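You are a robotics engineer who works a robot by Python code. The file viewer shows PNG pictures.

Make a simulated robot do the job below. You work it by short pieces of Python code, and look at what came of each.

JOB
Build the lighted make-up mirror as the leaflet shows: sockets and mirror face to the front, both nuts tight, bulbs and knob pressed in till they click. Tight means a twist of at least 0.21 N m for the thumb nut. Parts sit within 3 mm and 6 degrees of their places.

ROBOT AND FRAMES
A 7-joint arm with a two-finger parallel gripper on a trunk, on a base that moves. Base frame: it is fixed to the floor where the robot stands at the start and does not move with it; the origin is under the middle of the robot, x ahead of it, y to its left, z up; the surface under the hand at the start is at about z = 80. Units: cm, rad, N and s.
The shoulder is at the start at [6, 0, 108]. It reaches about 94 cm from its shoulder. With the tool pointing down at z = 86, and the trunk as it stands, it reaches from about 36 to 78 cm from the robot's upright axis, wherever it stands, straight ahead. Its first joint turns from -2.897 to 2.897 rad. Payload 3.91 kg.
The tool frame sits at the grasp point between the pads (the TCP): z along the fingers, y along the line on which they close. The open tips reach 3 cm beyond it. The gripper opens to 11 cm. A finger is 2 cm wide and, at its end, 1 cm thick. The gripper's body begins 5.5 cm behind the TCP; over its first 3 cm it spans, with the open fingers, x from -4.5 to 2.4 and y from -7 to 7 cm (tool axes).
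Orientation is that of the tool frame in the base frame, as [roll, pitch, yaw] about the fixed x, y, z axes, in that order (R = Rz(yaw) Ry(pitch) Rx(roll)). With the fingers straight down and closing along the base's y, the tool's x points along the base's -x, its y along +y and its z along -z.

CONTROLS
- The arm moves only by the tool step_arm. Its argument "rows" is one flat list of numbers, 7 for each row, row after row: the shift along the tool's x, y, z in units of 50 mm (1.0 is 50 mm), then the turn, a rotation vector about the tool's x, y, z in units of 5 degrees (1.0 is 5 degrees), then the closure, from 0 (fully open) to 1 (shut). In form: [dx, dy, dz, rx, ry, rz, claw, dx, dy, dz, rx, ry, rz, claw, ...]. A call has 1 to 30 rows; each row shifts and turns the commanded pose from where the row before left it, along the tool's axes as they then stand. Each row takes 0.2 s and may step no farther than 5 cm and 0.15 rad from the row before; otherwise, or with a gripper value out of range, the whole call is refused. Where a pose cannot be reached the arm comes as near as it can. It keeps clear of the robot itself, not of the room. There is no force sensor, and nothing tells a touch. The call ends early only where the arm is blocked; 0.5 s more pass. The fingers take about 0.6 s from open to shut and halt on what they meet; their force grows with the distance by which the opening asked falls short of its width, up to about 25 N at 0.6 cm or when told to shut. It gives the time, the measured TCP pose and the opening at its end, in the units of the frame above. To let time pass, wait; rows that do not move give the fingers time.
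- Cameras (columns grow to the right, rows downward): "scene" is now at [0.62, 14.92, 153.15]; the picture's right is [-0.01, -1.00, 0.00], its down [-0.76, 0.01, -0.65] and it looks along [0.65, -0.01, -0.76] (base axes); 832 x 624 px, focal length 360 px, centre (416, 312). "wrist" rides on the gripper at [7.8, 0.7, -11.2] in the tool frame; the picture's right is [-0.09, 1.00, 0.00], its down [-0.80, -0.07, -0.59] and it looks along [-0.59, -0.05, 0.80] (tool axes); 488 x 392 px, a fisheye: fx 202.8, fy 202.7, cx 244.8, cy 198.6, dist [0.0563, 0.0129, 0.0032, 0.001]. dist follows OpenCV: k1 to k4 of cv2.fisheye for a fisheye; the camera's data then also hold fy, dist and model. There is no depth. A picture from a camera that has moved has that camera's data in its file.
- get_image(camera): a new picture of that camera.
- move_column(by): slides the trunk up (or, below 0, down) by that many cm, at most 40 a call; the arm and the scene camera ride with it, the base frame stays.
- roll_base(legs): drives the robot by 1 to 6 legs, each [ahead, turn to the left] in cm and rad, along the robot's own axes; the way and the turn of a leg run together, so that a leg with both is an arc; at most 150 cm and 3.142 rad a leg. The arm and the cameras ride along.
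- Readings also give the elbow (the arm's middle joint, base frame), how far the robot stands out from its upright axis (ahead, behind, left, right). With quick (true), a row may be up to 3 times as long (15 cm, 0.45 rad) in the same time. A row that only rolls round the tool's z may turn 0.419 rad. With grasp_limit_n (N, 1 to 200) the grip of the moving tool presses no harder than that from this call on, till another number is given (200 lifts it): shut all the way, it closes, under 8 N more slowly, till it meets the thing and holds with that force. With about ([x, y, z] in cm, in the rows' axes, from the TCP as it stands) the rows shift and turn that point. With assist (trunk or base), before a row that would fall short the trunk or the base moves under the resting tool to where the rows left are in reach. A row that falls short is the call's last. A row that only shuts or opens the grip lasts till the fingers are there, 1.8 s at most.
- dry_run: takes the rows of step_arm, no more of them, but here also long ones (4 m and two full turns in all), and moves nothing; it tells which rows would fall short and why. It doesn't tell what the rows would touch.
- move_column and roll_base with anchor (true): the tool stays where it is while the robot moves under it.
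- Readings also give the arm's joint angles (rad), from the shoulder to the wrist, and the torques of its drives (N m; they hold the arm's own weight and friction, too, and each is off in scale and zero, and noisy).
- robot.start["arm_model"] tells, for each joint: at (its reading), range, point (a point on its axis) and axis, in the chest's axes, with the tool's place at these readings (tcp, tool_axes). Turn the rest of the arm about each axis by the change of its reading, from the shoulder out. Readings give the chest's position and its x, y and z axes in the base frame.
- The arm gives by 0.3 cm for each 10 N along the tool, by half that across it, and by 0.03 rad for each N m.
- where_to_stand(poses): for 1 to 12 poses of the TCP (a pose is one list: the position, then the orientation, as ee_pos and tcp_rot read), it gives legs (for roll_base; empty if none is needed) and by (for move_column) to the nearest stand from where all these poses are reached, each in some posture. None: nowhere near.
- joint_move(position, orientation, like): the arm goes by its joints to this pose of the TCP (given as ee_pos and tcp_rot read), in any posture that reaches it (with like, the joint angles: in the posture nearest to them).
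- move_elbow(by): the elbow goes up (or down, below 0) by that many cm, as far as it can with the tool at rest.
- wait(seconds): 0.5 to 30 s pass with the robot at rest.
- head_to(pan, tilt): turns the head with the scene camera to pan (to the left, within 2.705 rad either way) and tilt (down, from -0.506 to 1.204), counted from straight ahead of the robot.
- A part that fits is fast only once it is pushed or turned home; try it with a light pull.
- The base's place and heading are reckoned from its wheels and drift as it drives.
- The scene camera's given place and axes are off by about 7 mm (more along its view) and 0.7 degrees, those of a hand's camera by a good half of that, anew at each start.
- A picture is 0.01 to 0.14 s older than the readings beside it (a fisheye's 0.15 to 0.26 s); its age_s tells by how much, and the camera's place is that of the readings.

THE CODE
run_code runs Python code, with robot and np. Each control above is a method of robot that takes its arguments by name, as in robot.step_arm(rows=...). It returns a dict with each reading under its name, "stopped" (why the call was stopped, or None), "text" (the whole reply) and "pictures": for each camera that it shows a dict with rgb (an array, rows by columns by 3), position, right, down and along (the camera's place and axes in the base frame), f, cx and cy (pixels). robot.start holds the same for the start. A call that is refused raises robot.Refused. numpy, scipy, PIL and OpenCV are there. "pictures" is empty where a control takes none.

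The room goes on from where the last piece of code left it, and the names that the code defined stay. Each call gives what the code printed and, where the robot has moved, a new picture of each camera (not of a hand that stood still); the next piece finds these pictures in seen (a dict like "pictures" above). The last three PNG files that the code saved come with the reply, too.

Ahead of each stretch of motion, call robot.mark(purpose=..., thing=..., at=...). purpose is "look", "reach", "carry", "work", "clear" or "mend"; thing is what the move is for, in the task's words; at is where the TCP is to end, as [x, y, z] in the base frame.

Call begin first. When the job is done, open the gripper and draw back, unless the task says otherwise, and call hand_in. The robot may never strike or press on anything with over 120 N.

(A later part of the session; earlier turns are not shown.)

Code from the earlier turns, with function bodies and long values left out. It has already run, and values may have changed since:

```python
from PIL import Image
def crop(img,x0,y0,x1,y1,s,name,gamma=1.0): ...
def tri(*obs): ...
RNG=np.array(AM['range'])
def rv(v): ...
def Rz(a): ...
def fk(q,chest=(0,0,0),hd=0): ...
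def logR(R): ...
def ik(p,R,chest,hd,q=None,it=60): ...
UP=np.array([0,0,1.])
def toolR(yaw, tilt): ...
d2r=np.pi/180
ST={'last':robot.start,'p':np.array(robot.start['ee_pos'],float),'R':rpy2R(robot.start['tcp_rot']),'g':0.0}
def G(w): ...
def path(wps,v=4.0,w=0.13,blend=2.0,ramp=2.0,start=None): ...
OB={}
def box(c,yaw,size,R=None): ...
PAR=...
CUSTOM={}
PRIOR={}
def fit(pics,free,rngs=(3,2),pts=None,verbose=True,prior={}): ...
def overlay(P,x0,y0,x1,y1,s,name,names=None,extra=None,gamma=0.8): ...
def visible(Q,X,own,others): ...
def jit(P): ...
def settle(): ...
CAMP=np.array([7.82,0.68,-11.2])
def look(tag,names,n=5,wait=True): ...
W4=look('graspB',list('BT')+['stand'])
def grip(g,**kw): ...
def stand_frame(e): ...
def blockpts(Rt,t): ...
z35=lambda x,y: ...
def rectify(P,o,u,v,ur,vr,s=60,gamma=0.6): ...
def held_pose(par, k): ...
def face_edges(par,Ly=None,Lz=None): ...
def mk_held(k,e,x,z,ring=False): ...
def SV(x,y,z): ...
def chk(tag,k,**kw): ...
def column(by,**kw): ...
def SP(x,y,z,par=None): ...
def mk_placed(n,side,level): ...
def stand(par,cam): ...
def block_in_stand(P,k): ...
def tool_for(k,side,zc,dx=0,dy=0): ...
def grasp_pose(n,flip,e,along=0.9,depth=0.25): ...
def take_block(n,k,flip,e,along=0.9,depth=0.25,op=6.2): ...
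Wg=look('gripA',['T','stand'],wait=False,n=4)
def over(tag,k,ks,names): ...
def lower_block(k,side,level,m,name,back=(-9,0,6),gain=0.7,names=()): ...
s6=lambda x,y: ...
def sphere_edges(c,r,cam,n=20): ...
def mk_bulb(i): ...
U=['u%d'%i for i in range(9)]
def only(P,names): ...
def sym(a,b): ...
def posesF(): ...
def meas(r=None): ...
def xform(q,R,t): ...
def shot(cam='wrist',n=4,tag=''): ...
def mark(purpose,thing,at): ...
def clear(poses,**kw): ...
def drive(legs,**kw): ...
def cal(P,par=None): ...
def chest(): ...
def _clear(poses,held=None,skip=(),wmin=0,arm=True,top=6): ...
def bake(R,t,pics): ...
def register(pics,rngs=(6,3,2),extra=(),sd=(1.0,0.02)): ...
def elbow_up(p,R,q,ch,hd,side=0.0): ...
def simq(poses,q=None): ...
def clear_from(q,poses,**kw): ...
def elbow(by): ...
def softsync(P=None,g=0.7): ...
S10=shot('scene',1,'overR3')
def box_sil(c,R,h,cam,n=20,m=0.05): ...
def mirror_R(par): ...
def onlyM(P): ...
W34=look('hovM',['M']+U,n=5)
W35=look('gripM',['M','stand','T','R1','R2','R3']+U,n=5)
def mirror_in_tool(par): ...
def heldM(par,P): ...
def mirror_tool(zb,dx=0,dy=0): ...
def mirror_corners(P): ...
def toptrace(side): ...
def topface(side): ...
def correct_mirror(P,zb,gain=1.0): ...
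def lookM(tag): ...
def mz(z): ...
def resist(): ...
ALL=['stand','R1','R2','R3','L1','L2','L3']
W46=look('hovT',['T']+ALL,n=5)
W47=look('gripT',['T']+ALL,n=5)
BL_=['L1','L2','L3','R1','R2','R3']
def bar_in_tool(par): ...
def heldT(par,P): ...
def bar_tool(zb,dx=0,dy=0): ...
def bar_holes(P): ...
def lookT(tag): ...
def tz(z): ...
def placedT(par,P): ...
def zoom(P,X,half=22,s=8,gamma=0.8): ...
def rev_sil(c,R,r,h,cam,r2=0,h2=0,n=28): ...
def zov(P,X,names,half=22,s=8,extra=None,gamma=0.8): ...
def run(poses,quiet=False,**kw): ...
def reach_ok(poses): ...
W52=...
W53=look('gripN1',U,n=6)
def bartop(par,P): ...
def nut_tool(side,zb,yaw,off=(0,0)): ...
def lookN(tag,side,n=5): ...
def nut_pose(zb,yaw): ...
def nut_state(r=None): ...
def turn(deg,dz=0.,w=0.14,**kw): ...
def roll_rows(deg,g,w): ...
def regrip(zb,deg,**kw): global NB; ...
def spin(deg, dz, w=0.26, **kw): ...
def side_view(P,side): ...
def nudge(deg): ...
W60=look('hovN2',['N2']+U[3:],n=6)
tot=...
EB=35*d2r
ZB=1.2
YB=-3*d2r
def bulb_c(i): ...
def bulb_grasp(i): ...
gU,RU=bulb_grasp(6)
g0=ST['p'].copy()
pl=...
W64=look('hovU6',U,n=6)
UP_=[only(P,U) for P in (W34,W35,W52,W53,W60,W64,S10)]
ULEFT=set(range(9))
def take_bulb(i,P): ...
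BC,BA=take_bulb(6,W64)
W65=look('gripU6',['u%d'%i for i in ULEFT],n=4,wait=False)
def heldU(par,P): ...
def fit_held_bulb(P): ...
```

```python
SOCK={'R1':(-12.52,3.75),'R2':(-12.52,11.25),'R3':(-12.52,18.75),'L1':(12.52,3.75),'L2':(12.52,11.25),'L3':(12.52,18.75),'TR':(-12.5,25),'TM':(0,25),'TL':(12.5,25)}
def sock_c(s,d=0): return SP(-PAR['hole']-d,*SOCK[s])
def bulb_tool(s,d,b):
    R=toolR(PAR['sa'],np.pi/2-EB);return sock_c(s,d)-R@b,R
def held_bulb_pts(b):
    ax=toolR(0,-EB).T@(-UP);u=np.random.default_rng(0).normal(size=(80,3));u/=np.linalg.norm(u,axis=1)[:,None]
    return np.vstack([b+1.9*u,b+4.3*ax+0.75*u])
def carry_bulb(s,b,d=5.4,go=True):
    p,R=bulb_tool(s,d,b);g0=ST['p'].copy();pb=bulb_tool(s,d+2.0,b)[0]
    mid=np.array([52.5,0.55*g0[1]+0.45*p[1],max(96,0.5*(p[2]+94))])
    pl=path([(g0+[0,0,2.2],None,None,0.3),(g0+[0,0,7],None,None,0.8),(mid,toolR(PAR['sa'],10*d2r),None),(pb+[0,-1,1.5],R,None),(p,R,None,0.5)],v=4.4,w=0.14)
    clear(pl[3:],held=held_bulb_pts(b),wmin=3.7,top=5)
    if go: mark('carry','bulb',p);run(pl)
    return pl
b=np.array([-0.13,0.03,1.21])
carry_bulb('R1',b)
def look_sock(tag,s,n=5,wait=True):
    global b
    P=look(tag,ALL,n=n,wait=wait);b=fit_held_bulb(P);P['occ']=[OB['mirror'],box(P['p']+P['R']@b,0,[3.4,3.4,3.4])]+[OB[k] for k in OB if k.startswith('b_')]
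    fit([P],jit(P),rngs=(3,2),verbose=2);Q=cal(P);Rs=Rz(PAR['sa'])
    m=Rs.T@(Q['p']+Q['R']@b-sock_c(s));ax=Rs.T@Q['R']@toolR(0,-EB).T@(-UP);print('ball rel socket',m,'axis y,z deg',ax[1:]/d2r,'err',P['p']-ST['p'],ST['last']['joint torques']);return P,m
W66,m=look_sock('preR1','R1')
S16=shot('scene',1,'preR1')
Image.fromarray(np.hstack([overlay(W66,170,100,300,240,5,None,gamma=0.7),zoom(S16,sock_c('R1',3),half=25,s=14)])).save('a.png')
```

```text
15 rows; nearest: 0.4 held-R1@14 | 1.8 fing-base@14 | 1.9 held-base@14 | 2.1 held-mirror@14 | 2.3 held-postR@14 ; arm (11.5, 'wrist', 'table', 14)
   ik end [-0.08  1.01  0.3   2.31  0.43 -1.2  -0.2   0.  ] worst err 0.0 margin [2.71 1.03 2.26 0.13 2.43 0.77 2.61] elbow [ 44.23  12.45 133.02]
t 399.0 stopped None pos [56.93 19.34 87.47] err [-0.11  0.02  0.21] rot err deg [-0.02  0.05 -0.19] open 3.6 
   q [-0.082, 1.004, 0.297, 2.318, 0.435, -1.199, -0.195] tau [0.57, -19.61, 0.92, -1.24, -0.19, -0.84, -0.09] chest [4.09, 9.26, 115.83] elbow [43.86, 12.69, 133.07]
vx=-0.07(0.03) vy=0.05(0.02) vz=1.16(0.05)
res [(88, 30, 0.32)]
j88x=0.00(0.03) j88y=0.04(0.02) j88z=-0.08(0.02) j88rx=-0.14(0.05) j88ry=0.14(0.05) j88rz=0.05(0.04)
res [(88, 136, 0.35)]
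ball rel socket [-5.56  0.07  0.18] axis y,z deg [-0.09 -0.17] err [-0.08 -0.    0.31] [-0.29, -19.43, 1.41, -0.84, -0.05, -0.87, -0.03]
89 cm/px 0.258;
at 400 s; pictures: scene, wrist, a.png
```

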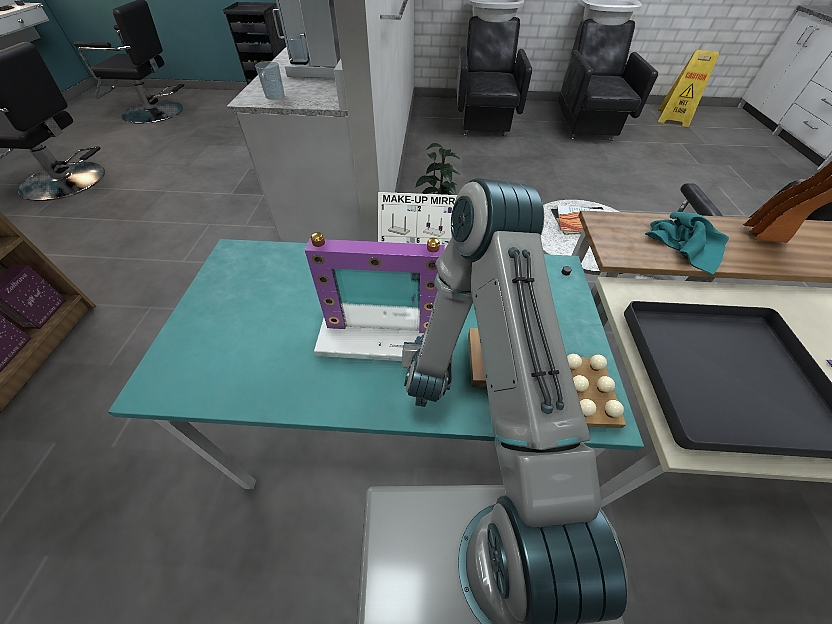

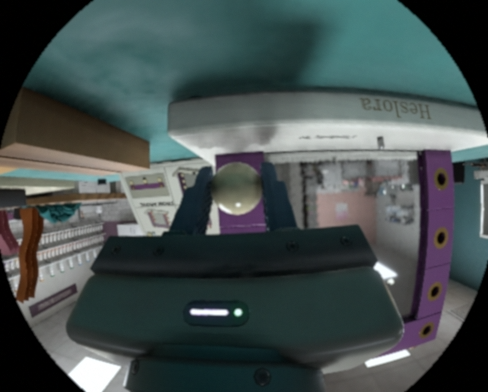

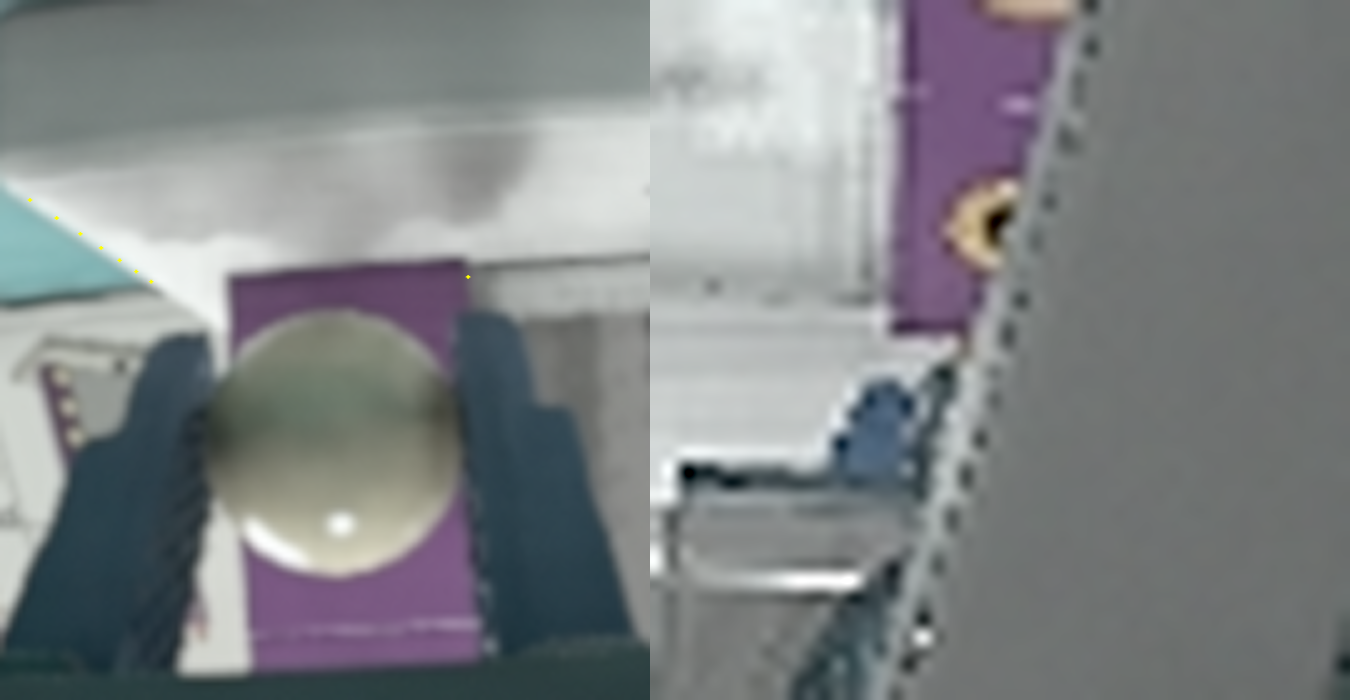

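```python
def look_sock(tag,s,n=5,wait=True,P=None):
    global b
    P=P or look(tag,ALL,n=n,wait=wait);P['tops']=BL_;b=fit_held_bulb(P);P['occ']=[box(SP(-1.3,0,11.1),PAR['sa'],[0.2,19,21]),(P['p']+P['R']@b,P['R']@toolR(0,-EB).T,np.array([1.5,1.5,0.3]))]+[OB[k] for k in OB if k.startswith('b_')]
    fit([P],jit(P),rngs=(3,2),verbose=2);Q=cal(P);Rs=Rz(PAR['sa'])
    m=Rs.T@(Q['p']+Q['R']@b-sock_c(s));ax=Rs.T@Q['R']@toolR(0,-EB).T@(-UP);print('ball rel socket',m,'axis y,z deg',ax[1:]/d2r,'err',P['p']-ST['p'],ST['last']['joint torques']);return P,m
W66,m=look_sock('preR1','R1',P=W66)
overlay(W66,170,100,300,240,5,'a.png',gamma=0.7)
def force(r,r0):
    # force on the hand from the change of the joint torques (N, stand axes)
    c,h=chest();q=np.array(r['joint angles']);pp,RR,pts,axs=fk(q,c,h);J=np.cross(axs,pp+RR@[0,0,ZB]-pts)/100
    w=1/np.array([.4,.4,.3,.25,.1,.08,.05]);d=np.array(r['joint torques'])-r0
    return -Rz(PAR['sa']).T@np.linalg.lstsq(J*w[:,None],d*w,rcond=None)[0]
def bulb_state(s,r0):
    r=ST['last'];p,R=meas();Rs=Rz(PAR['sa']);m=Rs.T@(p+R@b-sock_c(s))+JO;e=Rs.T@(p-ST['p'])
    F=force(r,r0);print('t %.1f ball %s err %s F %s open %.2f'%(r['clock'],m,e,F,r['opening']));return m,e,F
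JO=Rz(PAR['sa']).T@(cal(W66)['p']-W66['p'])
mark('work','bulb',bulb_tool('R1',2.85,b)[0])
c0=ST['p']+SV(0,-m[1],-m[2]);d0=-m[0]
def at_d(d): return c0+SV(d0-d,0,0)
run(path([(at_d(5.1),None,None),(at_d(4.5),None,None)],v=0.4,blend=1.0),quiet=True);r0=np.array(ST['last']['joint torques']);bulb_state('R1',r0)
for d in (4.1,3.7,3.4):
    run(path([(at_d(d),None,None)],v=0.3,blend=1.0),quiet=True);m,e,F=bulb_state('R1',r0)
    if F[0]<-5: break
```

```text
vx=-0.07(0.03) vy=0.05(0.02) vz=1.16(0.05)
res [(88, 30, 0.31)]
j88x=-0.01(0.03) j88y=0.04(0.02) j88z=-0.09(0.02) j88rx=-0.10(0.04) j88ry=0.13(0.05) j88rz=0.06(0.04)
res [(88, 168, 0.47)]
ball rel socket [-5.57  0.06  0.18] axis y,z deg [-0.08 -0.16] err [-0.08 -0.    0.31] [-0.29, -19.43, 1.41, -0.84, -0.05, -0.87, -0.03]
t 400.6 ball [-4.65  0.06 -0.19] err [-0.23  0.05  0.12] F [0. 0. 0.] open 3.60
t 401.5 ball [-4.06 -0.06 -0.22] err [-0.05 -0.07  0.09] F [0.11 0.15 0.15] open 3.60
t 402.5 ball [-3.62 -0.16 -0.17] err [-0.01 -0.17  0.14] F [ 0.38  0.19 -0.13] open 3.60
t 403.0 ball [-3.59 -0.14 -0.2 ] err [-0.27 -0.15  0.12] F [-3.92 -0.32  0.45] open 3.60
at 403 s; pictures: scene, wrist, a.png
```

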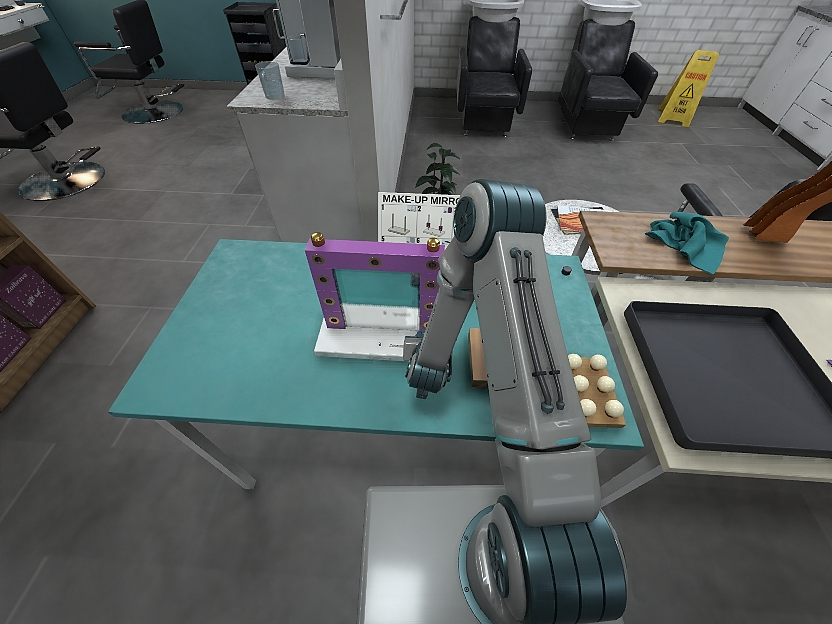

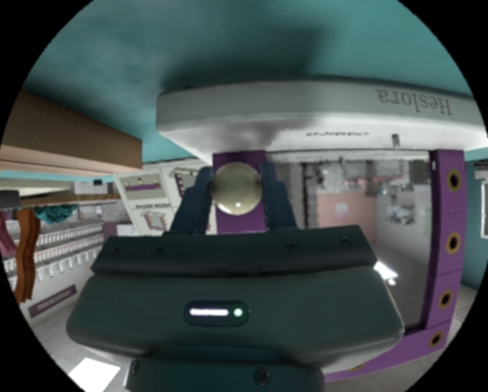

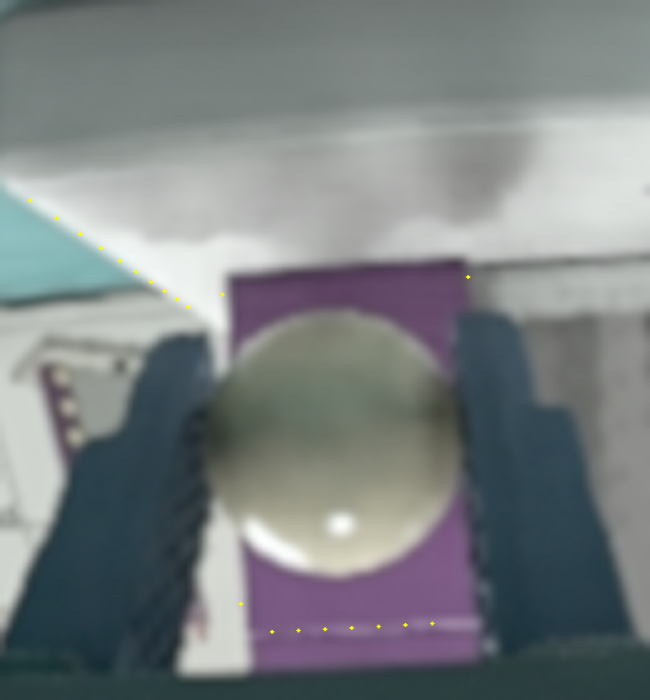

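```python
_vis2=visible
def visible(Q,X,own,others):
    return _vis2(Q,X,own,others)
W67,m=look_sock('touchR1','R1')
print(force(ST['last'],r0))
Q=cal(W67);Rs=Rz(PAR['sa'])
a=rectify(W67,sock_c('R1'),Rs[:,1],-UP,(-3.5,3.5),(-4.5,4.5),90,0.7);Image.fromarray(a).save('a.png')
c=Q['p']+Q['R']@b;o=Q['position'];d=Rs.T@(c-o);oo=Rs.T@(o-sock_c('R1'));print('camera',oo,'ball centre projected on face',oo+d*(-oo[0]/d[0]))
print('tray top',tri((cal(W53),188,84),(cal(W52),203,79),(cal(W64),258.5,64)))
```

```text
vx=-0.06(0.03) vy=0.04(0.02) vz=1.14(0.05)
res [(90, 30, 0.3)]
j90x=-0.01(0.02) j90y=0.03(0.02) j90z=-0.06(0.02) j90rx=-0.05(0.05) j90ry=0.05(0.05) j90rz=0.04(0.05)
res [(90, 125, 0.45)]
ball rel socket [-3.6  -0.08 -0.17] axis y,z deg [-0.03 -0.31] err [-0.27 -0.04  0.1 ] [0.15, -20.56, 1.06, -3.49, -0.31, -1.32, -0.06]
[-4.02 -0.33 -0.11]
camera [-18.21   1.23   0.34] ball centre projected on face [ 0.   -0.4  -0.29]
tray top (array([38.68, -7.46, 81.67]), [0.07, 0.1, 0.06])
at 404 s; pictures: scene, wrist, a.png
```

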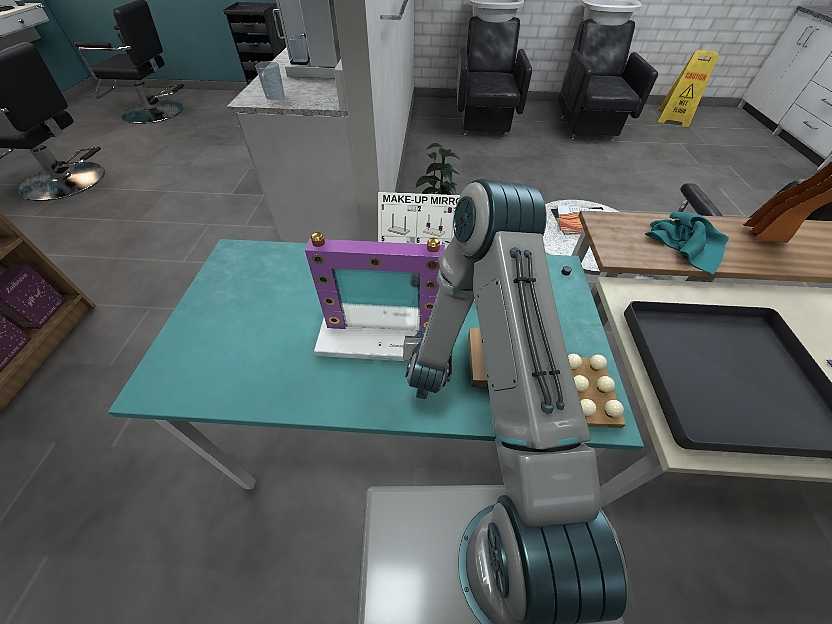

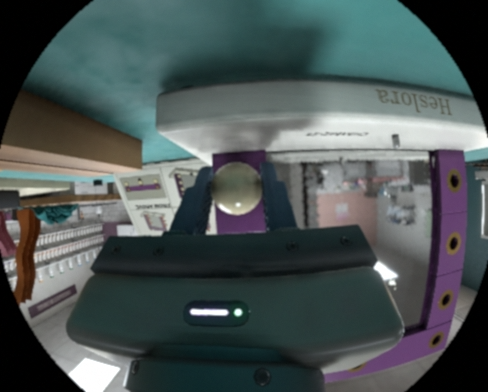

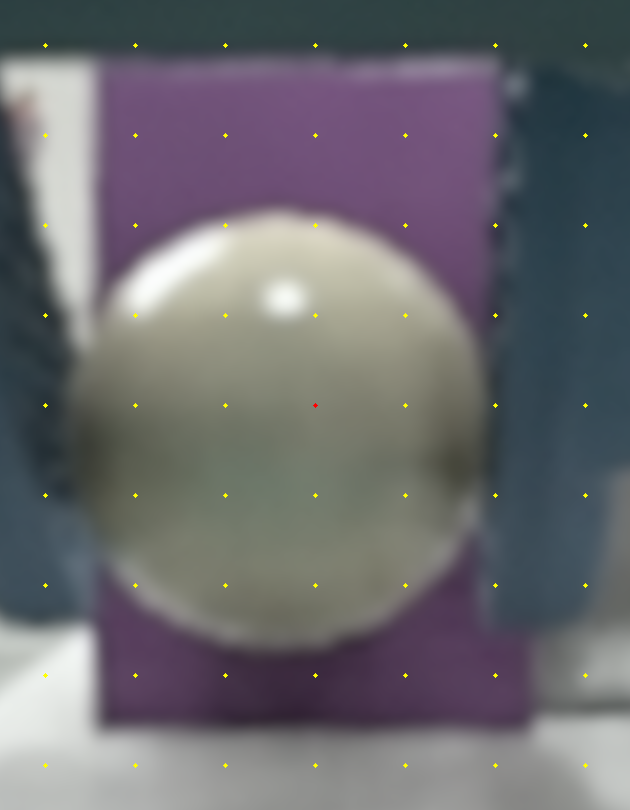

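```python
JO=Rz(PAR['sa']).T@(cal(W67)['p']-W67['p'])
c0=c0+SV(0,0.06,0.16)
run(path([(at_d(3.55),None,None)],v=0.3,blend=1.0),quiet=True);bulb_state('R1',r0)
for d in (3.3,3.05,2.8,2.55):
    run(path([(at_d(d),None,None)],v=0.3,blend=1.0),quiet=True);m,e,F=bulb_state('R1',r0)
    if F[0]<-12: break
```

```text
t 404.2 ball [-3.59 -0.02 -0.01] err [-0.1  -0.06  0.1 ] F [ 1.19 -0.05 -1.66] open 3.60
t 404.8 ball [-3.51  0.12 -0.06] err [-0.27  0.08  0.05] F [-3.85 -0.21  1.33] open 3.60
t 405.7 ball [-3.06  0.    0.07] err [-0.07 -0.04  0.18] F [ 0.82  0.28 -0.64] open 3.60
t 406.4 ball [-2.8   0.06 -0.1 ] err [-0.06  0.01  0.01] F [ 0.47 -0.24 -0.69] open 3.60
t 407.0 ball [-2.6   0.09 -0.01] err [-0.11  0.05  0.1 ] F [ 1.17 -0.52 -1.21] open 3.60
at 407 s; pictures: scene, wrist
```

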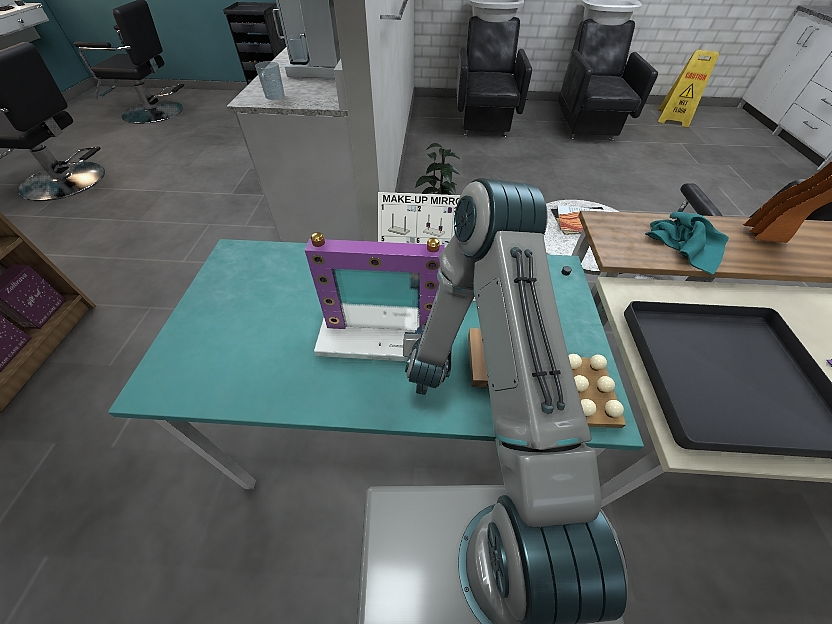

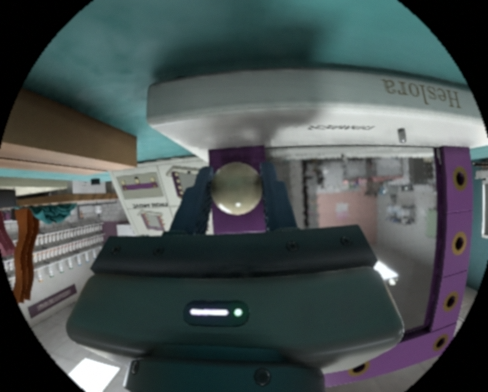

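```python
for d in (2.35,2.15,1.95):
    run(path([(at_d(d),None,None)],v=0.3,blend=1.0),quiet=True);m,e,F=bulb_state('R1',r0)
    if F[0]<-6: break
W68,m=look_sock('pressR1','R1');print(force(ST['last'],r0))
S17=shot('scene',1,'pressR1')
Image.fromarray(np.hstack([rectify(W68,sock_c('R1'),Rs[:,1],-UP,(-3.5,3.5),(-4.5,4.5),70,0.7),zoom(S17,sock_c('R1',2),half=21,s=15)])).save('a.png')
```

```text
t 407.7 ball [-2.55  0.08  0.  ] err [-0.26  0.04  0.11] F [-3.1  -1.08 -0.06] open 3.60
t 408.2 ball [-2.4   0.03  0.05] err [-0.31 -0.    0.15] F [-6.81 -1.59  3.07] open 3.60
vx=-0.08(0.03) vy=0.04(0.02) vz=1.15(0.05)
res [(91, 30, 0.22)]
j91x=-0.02(0.03) j91y=0.04(0.02) j91z=-0.04(0.02) j91rx=-0.04(0.04) j91ry=0.04(0.06) j91rz=0.07(0.05)
res [(91, 98, 0.38)]
ball rel socket [-2.4   0.05  0.08] axis y,z deg [-0.38 -0.11] err [-0.33  0.02  0.15] [-0.43, -20.12, 1.22, -4.07, -0.51, -1.16, -0.16]
[-5.79 -1.47  1.76]
92 cm/px 0.26;
at 409 s; pictures: scene, wrist, a.png
```

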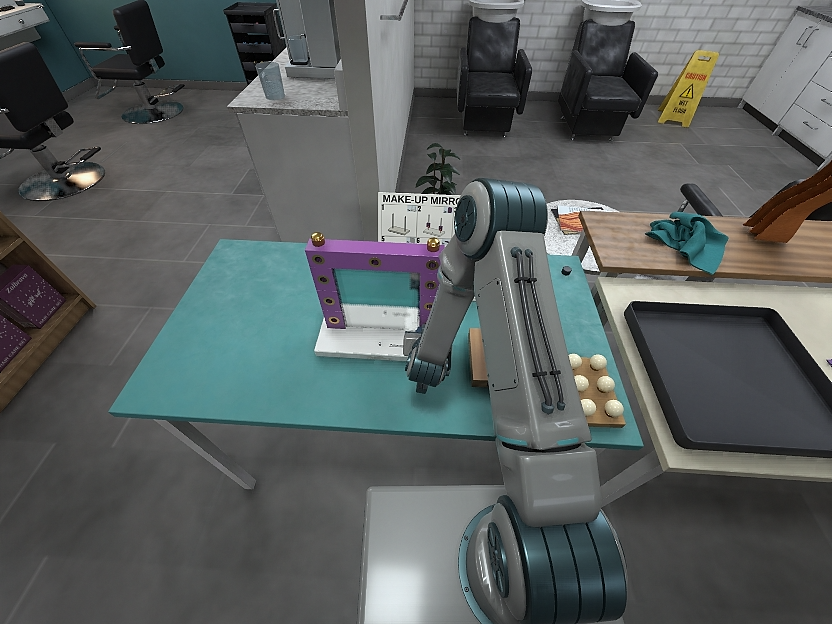

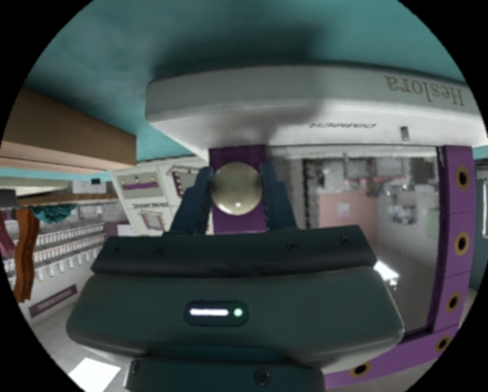

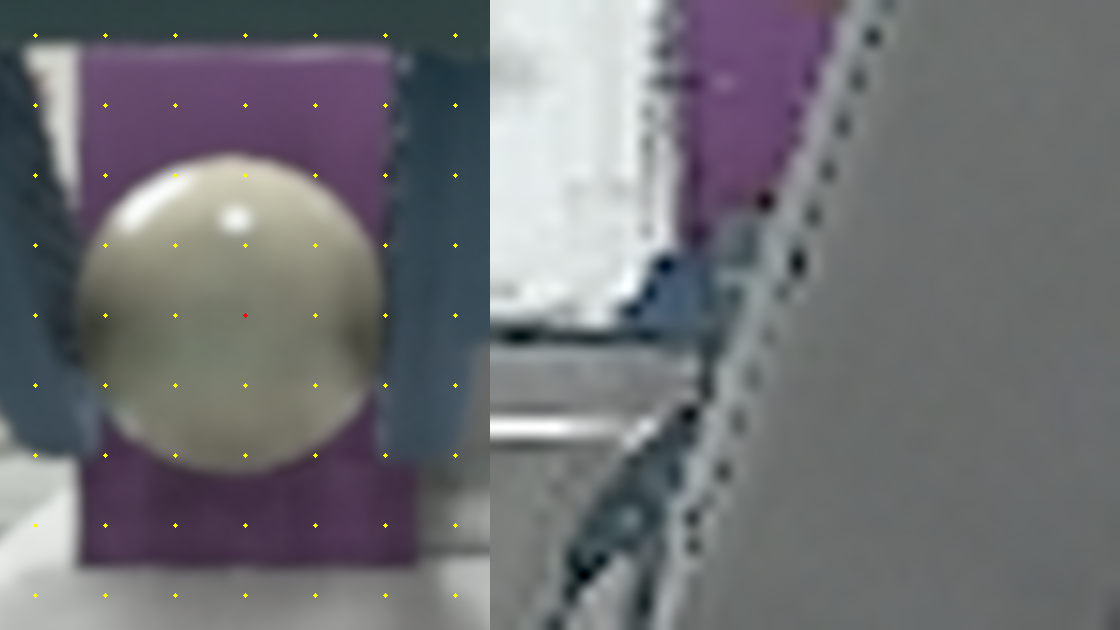

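```python
run(path([(at_d(1.97),None,None)],v=0.3,blend=1.0),quiet=True);m,e,F=bulb_state('R1',r0)
for d in (2.55,2.75):
    run(path([(at_d(d),None,None)],v=0.3,blend=1.0),quiet=True);m,e,F=bulb_state('R1',r0)
```

```text
t 409.2 ball [-2.38  0.04  0.06] err [-0.49 -0.    0.16] F [-9.33 -1.53  3.69] open 3.60
t 410.0 ball [-2.38  0.04  0.06] err [ 0.09 -0.    0.15] F [ 1.86 -1.66  1.57] open 3.60
t 410.5 ball [-2.38  0.04  0.06] err [ 0.29 -0.    0.15] F [ 5.69 -1.93 -0.81] open 3.60
at 411 s; pictures: scene, wrist
```

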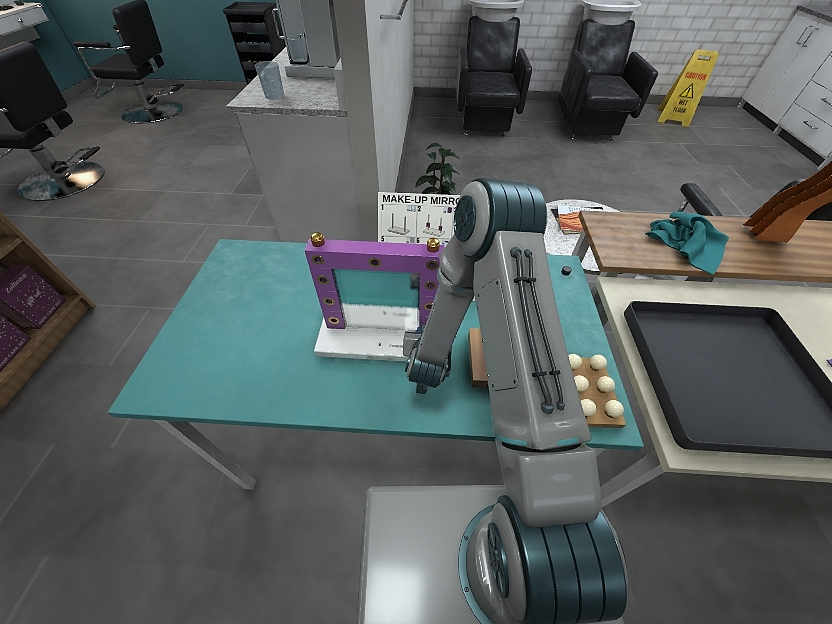

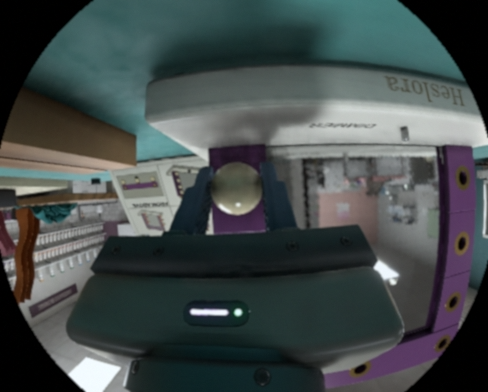

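```python
import inspect
OB['b_R1']=box(sock_c('R1',2.4),PAR['sa'],[3.8,3.8,3.8]);print(OB['b_R1'])
def to_bulb_path(i,start=None):
    p0,R0,g0=start or (ST['p'],ST['R'],G(4.8))
    gU,RU=bulb_grasp(i);h=gU+[0,0,5]
    p1=p0-R0[:,2]*2.0+SV(-0.8,0,0);p2=p0+SV(-5.0,0,2.5)
    mid=np.array([53.5,0.55*gU[1]+0.45*p0[1],max(96,0.5*(p0[2]+94))])
    return path([(p1,R0,G(4.8),0.6),(p2,toolR(PAR['sa'],50*d2r),None),(mid,toolR(PAR['sa'],10*d2r),None),(h+[0,0,3],RU,G(4.6)),(h,RU,G(4.6),0.6)],v=4.4,w=0.14,start=(p0,R0,G(4.8)))
pl=to_bulb_path(7);clear(pl,top=6,skip=['b_R1'])
# whole sequence, in thought only
bb=np.array([-0.08,0,1.15]);q=np.array(ST['last']['joint angles']);ch,hd=chest()
seq=[(7,'R2'),(8,'R3'),(3,'L1'),(4,'L2'),(5,'L3'),(0,'TR'),(1,'TM'),(2,'TL')]
st=(ST['p'],ST['R'],G(4.8))
def carry_path(s,b,g0,R0,d=4.8):
    p,R=bulb_tool(s,d,b);pb=bulb_tool(s,d+2.0,b)[0]
    mid=np.array([52.5,0.55*g0[1]+0.45*p[1],max(96,0.5*(p[2]+94))])
    return path([(g0+[0,0,2.2],None,None,0.3),(g0+[0,0,7],None,None,0.8),(mid,toolR(PAR['sa'],10*d2r),None),(pb+[0,-1,1.0],R,None),(p,R,None,0.5)],v=4.4,w=0.14,start=(g0,R0,1.0))
def simpath(pl,q):
    qs=[]
    for p,R,g in pl:
        q,e=ik(p,R,ch,hd,q);qs.append(np.r_[q,e])
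    qs=np.array(qs);return q,qs[:,7].max(),np.minimum(qs[:,:7]-RNG[:,0],RNG[:,1]-qs[:,:7]).min(0)
for i,s in seq:
    pl=to_bulb_path(i,st);gU,RU=bulb_grasp(i);q,e,m=simpath(pl+[(gU,RU,0)],q);print('to',i,len(pl),round(e,3),m,q)
    pl=carry_path(s,bb,gU,RU);p,R=bulb_tool(s,2.4,bb);q,e,m=simpath(pl+[(p,R,1)],q);print('   ',s,len(pl),round(e,3),m,q);st=(p,R,1)
```

```text
(array([61.1 , 19.03, 86.67]), array([[ 1.  ,  0.08,  0.  ],
       [-0.08,  1.  ,  0.  ],
       [ 0.  ,  0.  ,  1.  ]]), array([1.9, 1.9, 1.9]))
16 rows; nearest: 1.2 fing-R1@0 | 1.2 fing-u7@15 | 1.5 fing-u8@15 | 2.0 fing-mirror@0 | 2.1 fing-base@0 | 3.5 fing-u4@15 ; arm (11.8, 'wrist', 'table', 0)
   ik end [ 0.22  1.12 -0.38  1.32  0.09  1.3  -0.5   0.  ] worst err 0.0 margin [2.64 0.94 2.18 0.14 2.4  0.69 2.49] elbow [ 44.88  -0.49 129.29]
to 7 16 0.0 [2.63 0.84 2.18 0.14 2.4  0.69 2.49] [ 0.24  1.22 -0.36  1.27  0.11  1.25 -0.49]
    R2 18 0.0 [2.56 0.85 2.09 0.1  2.34 0.72 2.42] [ 0.08  0.82  0.46  2.32  0.52 -1.05 -0.39]
to 8 16 0.0 [2.53 0.74 2.01 0.11 2.22 0.63 2.22] [ 0.27  1.32 -0.53  1.12  0.23  1.33 -0.64]
    R3 18 0.0 [2.31 0.75 1.78 0.07 2.03 0.65 2.08] [ 0.32  0.68  0.75  2.36  0.69 -0.97 -0.62]
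to 3 16 0.0 [2.01 0.91 1.76 0.11 0.39 0.7  0.06] [ 0.78  1.15  0.57  1.64  2.41 -1.24 -2.92]
    L1 19 0.0 [2.05 0.92 1.83 0.31 0.39 0.73 0.07] [-0.6   1.1   0.27  1.72  1.05 -0.95 -0.5 ]
to 4 20 0.0 [1.92 0.85 1.87 0.32 0.39 0.6  0.  ] [ 0.92  1.21  0.65  1.54  2.29 -1.35 -2.98]
    L2 21 0.0 [1.9  0.85 1.72 0.29 0.51 0.63 0.01] [-0.41  1.    0.54  1.8   1.08 -1.07 -0.7 ]
to 5 21 0.0 [1.72 0.67 1.59 0.3  0.47 0.36 0.  ] [ 1.12  1.39  0.92  1.41  2.   -1.59 -3.  ]
    L3 22 0.0 [1.66 0.67 1.31 0.27 0.78 0.39 0.  ] [-0.1   1.07  1.02  1.83  1.03 -1.34 -0.99]
to 0 19 0.0 [1.68 0.74 1.3  0.35 0.73 0.52 0.35] [ 1.13  1.32  0.94  1.86  2.03 -1.43 -2.64]
    TR 18 0.0 [1.66 0.75 1.17 0.1  0.75 0.54 0.36] [ 0.69  0.83  1.28  2.35  0.89 -1.13 -1.03]
to 1 16 0.0 [1.62 0.78 1.12 0.14 0.71 0.53 0.17] [ 1.17  1.27  0.86  1.76  2.05 -1.41 -2.81]
    TM 19 0.0 [1.64 0.79 1.31 0.22 0.72 0.56 0.18] [ 0.22  0.77  1.07  2.14  1.07 -1.15 -0.95]
to 2 19 0.0 [1.61 0.79 1.31 0.25 0.7  0.52 0.  ] [ 1.19  1.27  0.81  1.63  2.06 -1.43 -2.98]
    TL 23 0.0 [1.62 0.8  1.37 0.29 0.71 0.54 0.01] [-0.15  0.85  0.92  1.83  1.22 -1.2  -1.02]
at 411 s; pictures: none, as the robot has not moved
```

```python
def release_and_go(i,pn):
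    R0=ST['R'];mark('clear','bulb',pn)
    run([(pn,R0,1.0),(pn,R0,G(4.8)),(pn,R0,G(4.8))],quiet=True)
    pl=to_bulb_path(i);clear(pl[2:],top=5);mark('reach','bulb',bulb_grasp(i)[0]);r=run(pl,quiet=True);print(r['joint angles'],r['opening'])
    P=look('hover u%d'%i,['u%d'%k for k in sorted(ULEFT)]);fit([P],jit(P),verbose=2);print('err',P['p']-ST['p'],'cal',cal(P)['p']-P['p']);return P
P=release_and_go(7,at_d(2.48))
overlay(P,100,60,400,330,3,'o.png')
S=shot('scene',3,'after R1');crop(S['rgb'],230,150,560,400,3,'s.png')
```

```text
14 rows; nearest: 0.5 fing-b_R1@0 | 1.2 fing-u7@13 | 1.5 fing-u8@13 | 3.5 fing-u4@13 | 3.6 fing-u3@13 ; arm (13.1, 'wrist', 'topbar', 3)
   ik end [ 0.22  1.12 -0.39  1.31  0.1   1.31 -0.5   0.  ] worst err 0.0 margin [2.65 0.94 2.17 0.16 2.4  0.69 2.49] elbow [ 44.79  -0.42 129.16]
[0.244, 1.114, -0.346, 1.321, 0.063, 1.3, -0.48] 4.59
j93x=0.02(0.02) j93y=0.01(0.02) j93z=-0.05(0.02) j93rx=0.01(0.05) j93ry=-0.07(0.05) j93rz=-0.02(0.05)
res [(93, 146, 0.11)]
err [-0.24 -0.04  0.2 ] cal [ 0.03  0.01 -0.05]
at 416 s; pictures: scene, wrist, o.png, s.png
```

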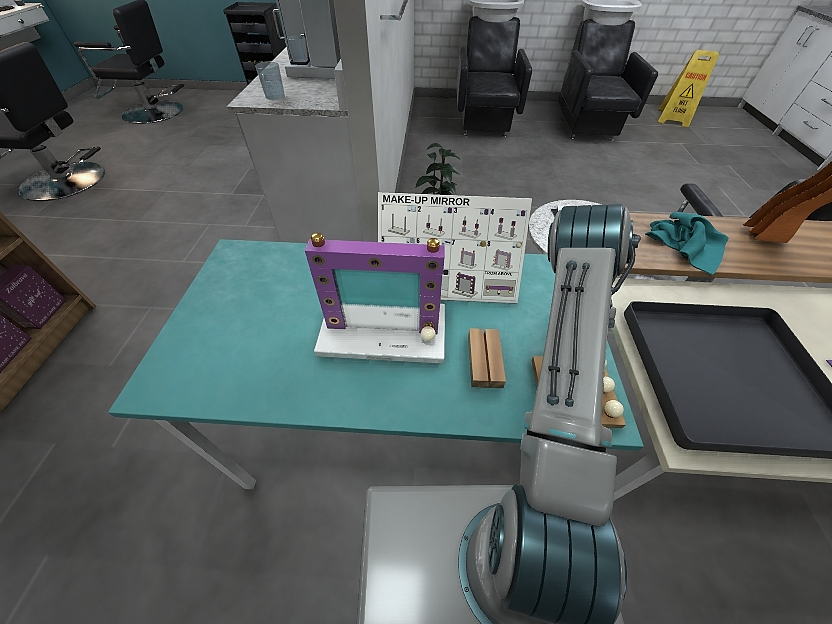

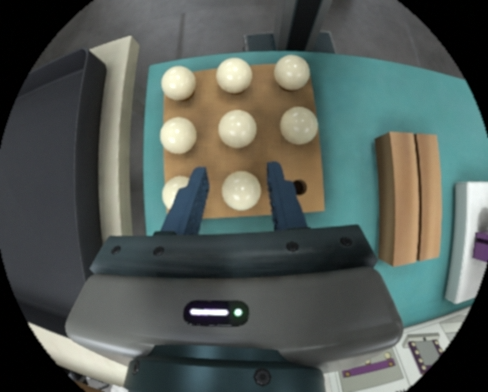

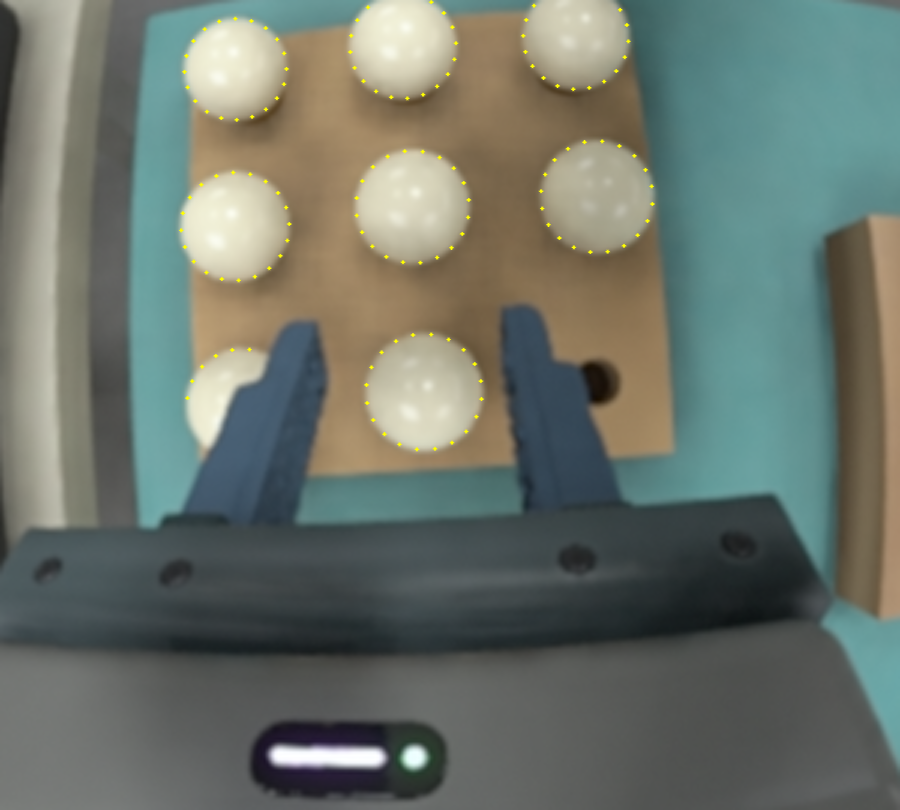

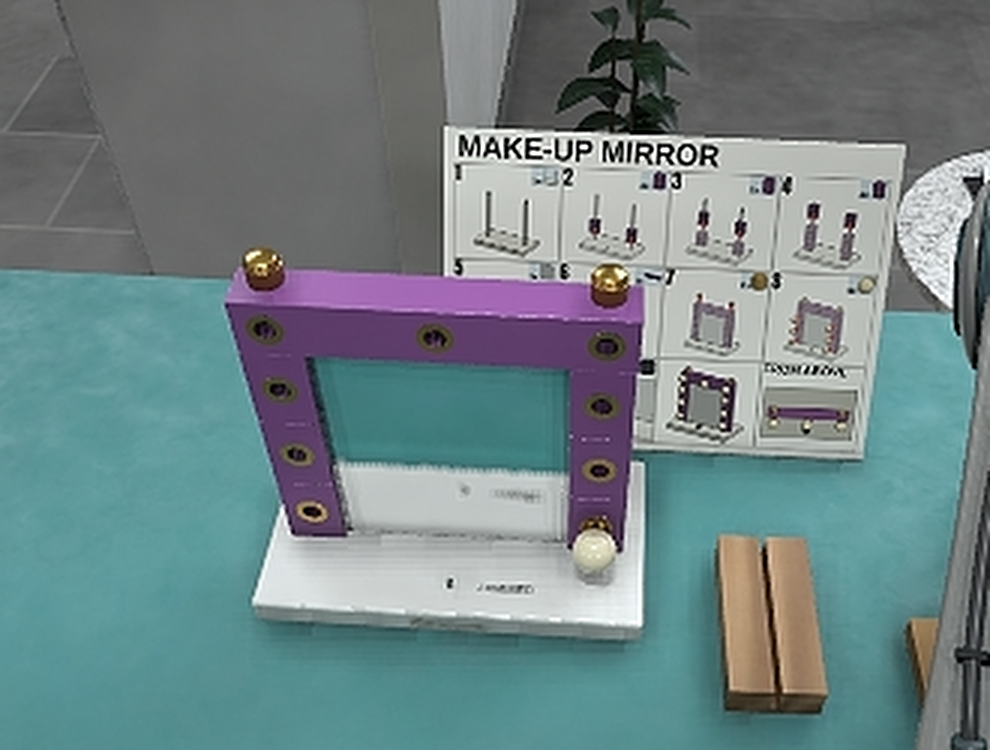

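```python
BC,BA=take_bulb(7,P);b=BC.copy()
pl=carry_bulb('R2',b,d=4.8)
P,m=look_sock('front of R2','R2')
overlay(P,120,60,380,300,3.5,'o.png') if False else overlay(P,130,70,370,290,4,'o.png')
```

```text
bulb 7 in tool before/after closing [-0.02  0.03  1.38] [-0.02  0.02  1.36] open 3.6 tilt err [0.03 0.01 0.1 ]
15 rows; nearest: -0.2 held-R2@14 | 1.7 held-mirror@14 | 1.7 held-postR@14 | 2.7 held-R3@12 | 2.8 fing-u8@0 ; arm (14.1, 'wrist', 'topbar', 9)
   ik end [ 0.01  0.8   0.41  2.39  0.52 -1.08 -0.31  0.  ] worst err 0.0 margin [2.62 0.98 2.15 0.1  2.34 0.74 2.49] elbow [ 39.83  10.   140.24]
t 421.8 stopped None pos [57.62 19.22 94.98] err [ 0.03 -0.07  0.04] rot err deg [ 0.18  0.38 -0.12] open 3.6 
   q [-0.017, 0.782, 0.377, 2.386, 0.518, -1.059, -0.283] tau [0.28, -17.83, 1.24, -2.1, -0.27, -0.76, 0.01] chest [4.04, 9.26, 116.02] elbow [39.22, 10.46, 140.33]
vx=-0.01(0.03) vy=0.03(0.02) vz=1.22(0.05)
res [(95, 30, 0.23)]
j95x=-0.03(0.02) j95y=-0.00(0.02) j95z=-0.06(0.02) j95rx=-0.01(0.04) j95ry=0.11(0.04) j95rz=0.02(0.04)
res [(95, 203, 0.3)]
ball rel socket [-4.94 -0.01  0.01] axis y,z deg [-0.08 -0.39] err [ 0.   -0.02  0.02] [-0.06, -17.93, 1.48, -2.6, -0.17, -0.9, -0.06]
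at 422 s; pictures: scene, wrist, o.png
```

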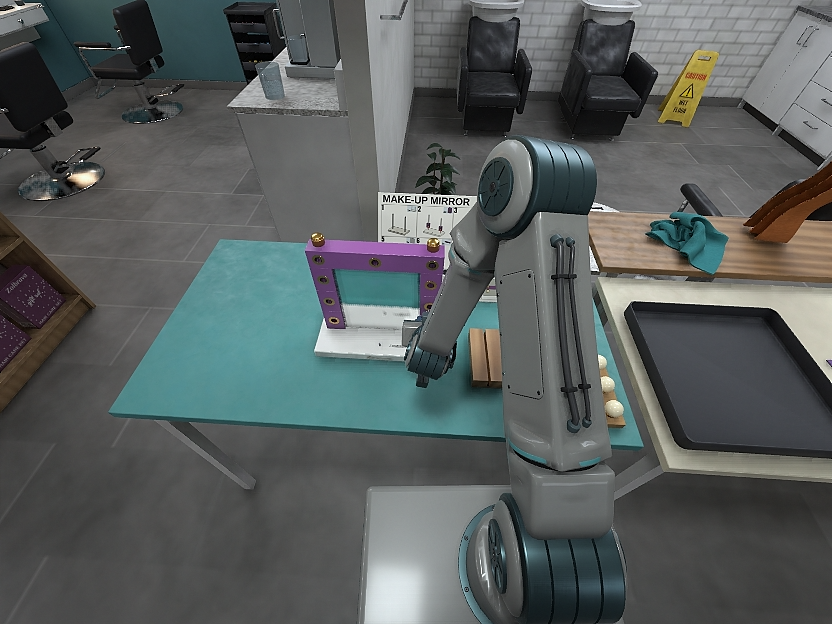

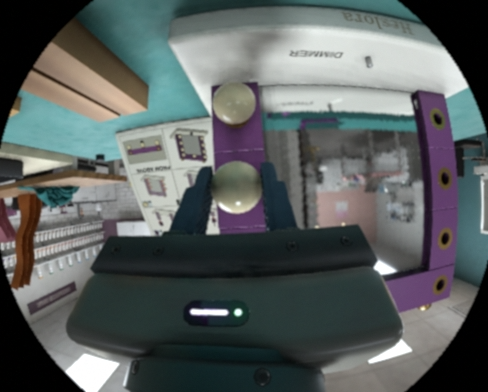

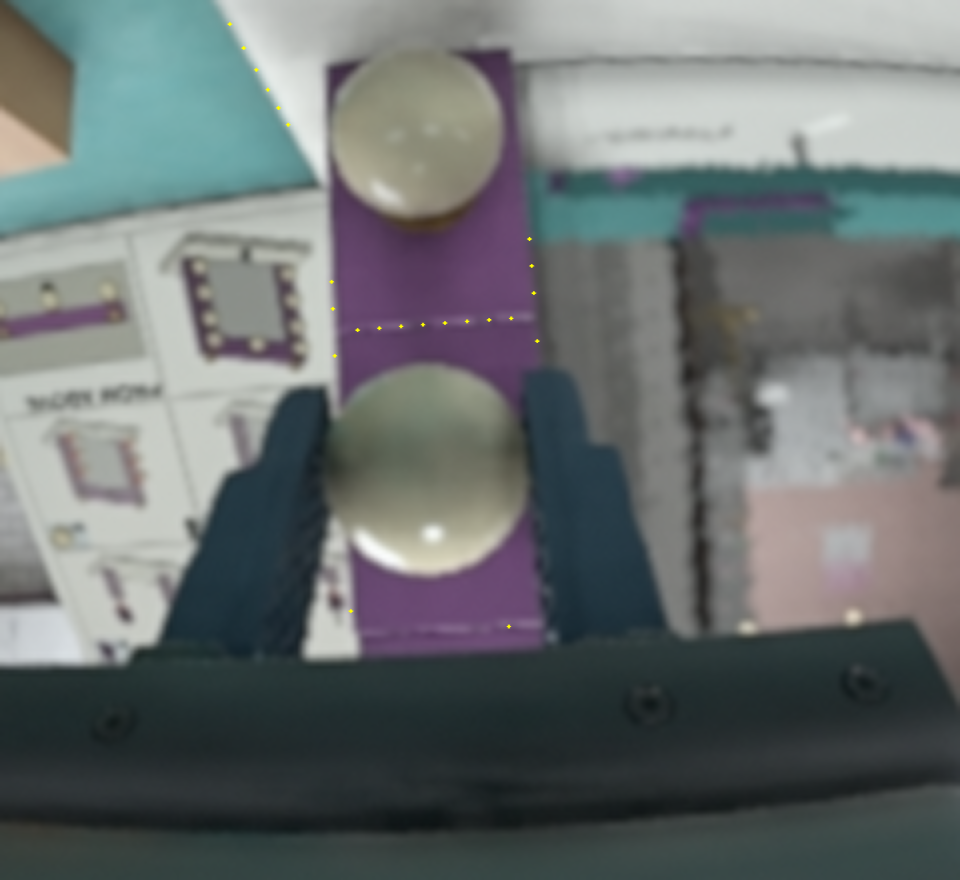

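```python
def prep_insert(P,m):
    global JO,c0,d0,r0
    JO=Rz(PAR['sa']).T@(cal(P)['p']-P['p']);c0=ST['p']+SV(0,-m[1],-m[2]);d0=-m[0];r0=np.array(ST['last']['joint torques'])
def go_d(d,v=0.8,blend=1.0):
    return run(path([(at_d(d),ST['R'],1.0)],v=v,blend=blend),quiet=True)
prep_insert(P,m);mark('work','bulb',at_d(2.4))
go_d(3.0,0.7);m1,e1,F1=bulb_state('R2',r0)
```

```text
t 423.5 ball [-3.04 -0.03  0.09] err [-0.04 -0.05  0.11] F [ 0.23 -0.19  0.87] open 3.60
at 424 s; pictures: scene, wrist
```

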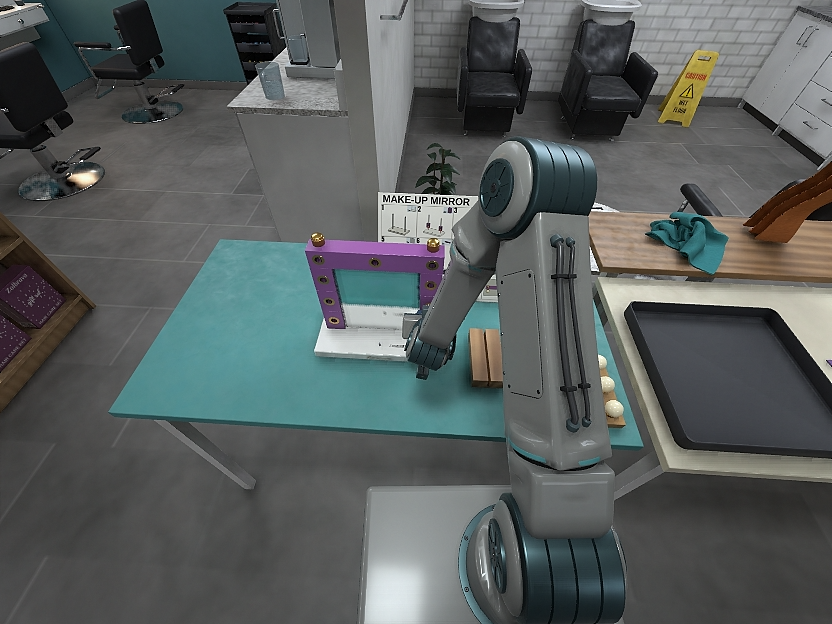

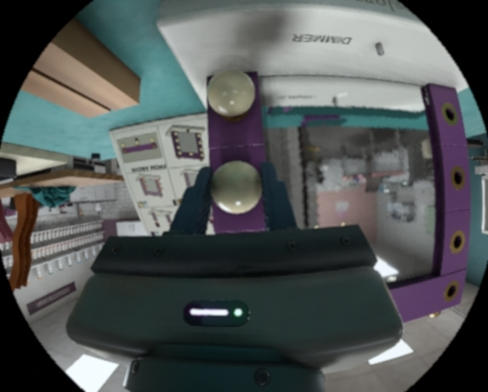

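```python
r0=np.array(ST['last']['joint torques'])
go_d(2.0,0.45);m2,e2,F2=bulb_state('R2',r0)
if -m2[0]<2.47:
    go_d(2.75,0.5);m3,e3,F3=bulb_state('R2',r0)
```

```text
t 424.5 ball [-2.45 -0.17  0.05] err [-0.44 -0.19  0.07] F [-8.6  -1.77  2.51] open 3.60
t 425.3 ball [-2.45 -0.17  0.04] err [ 0.3  -0.19  0.06] F [ 5.03 -0.76  2.08] open 3.60
at 425 s; pictures: scene, wrist
```

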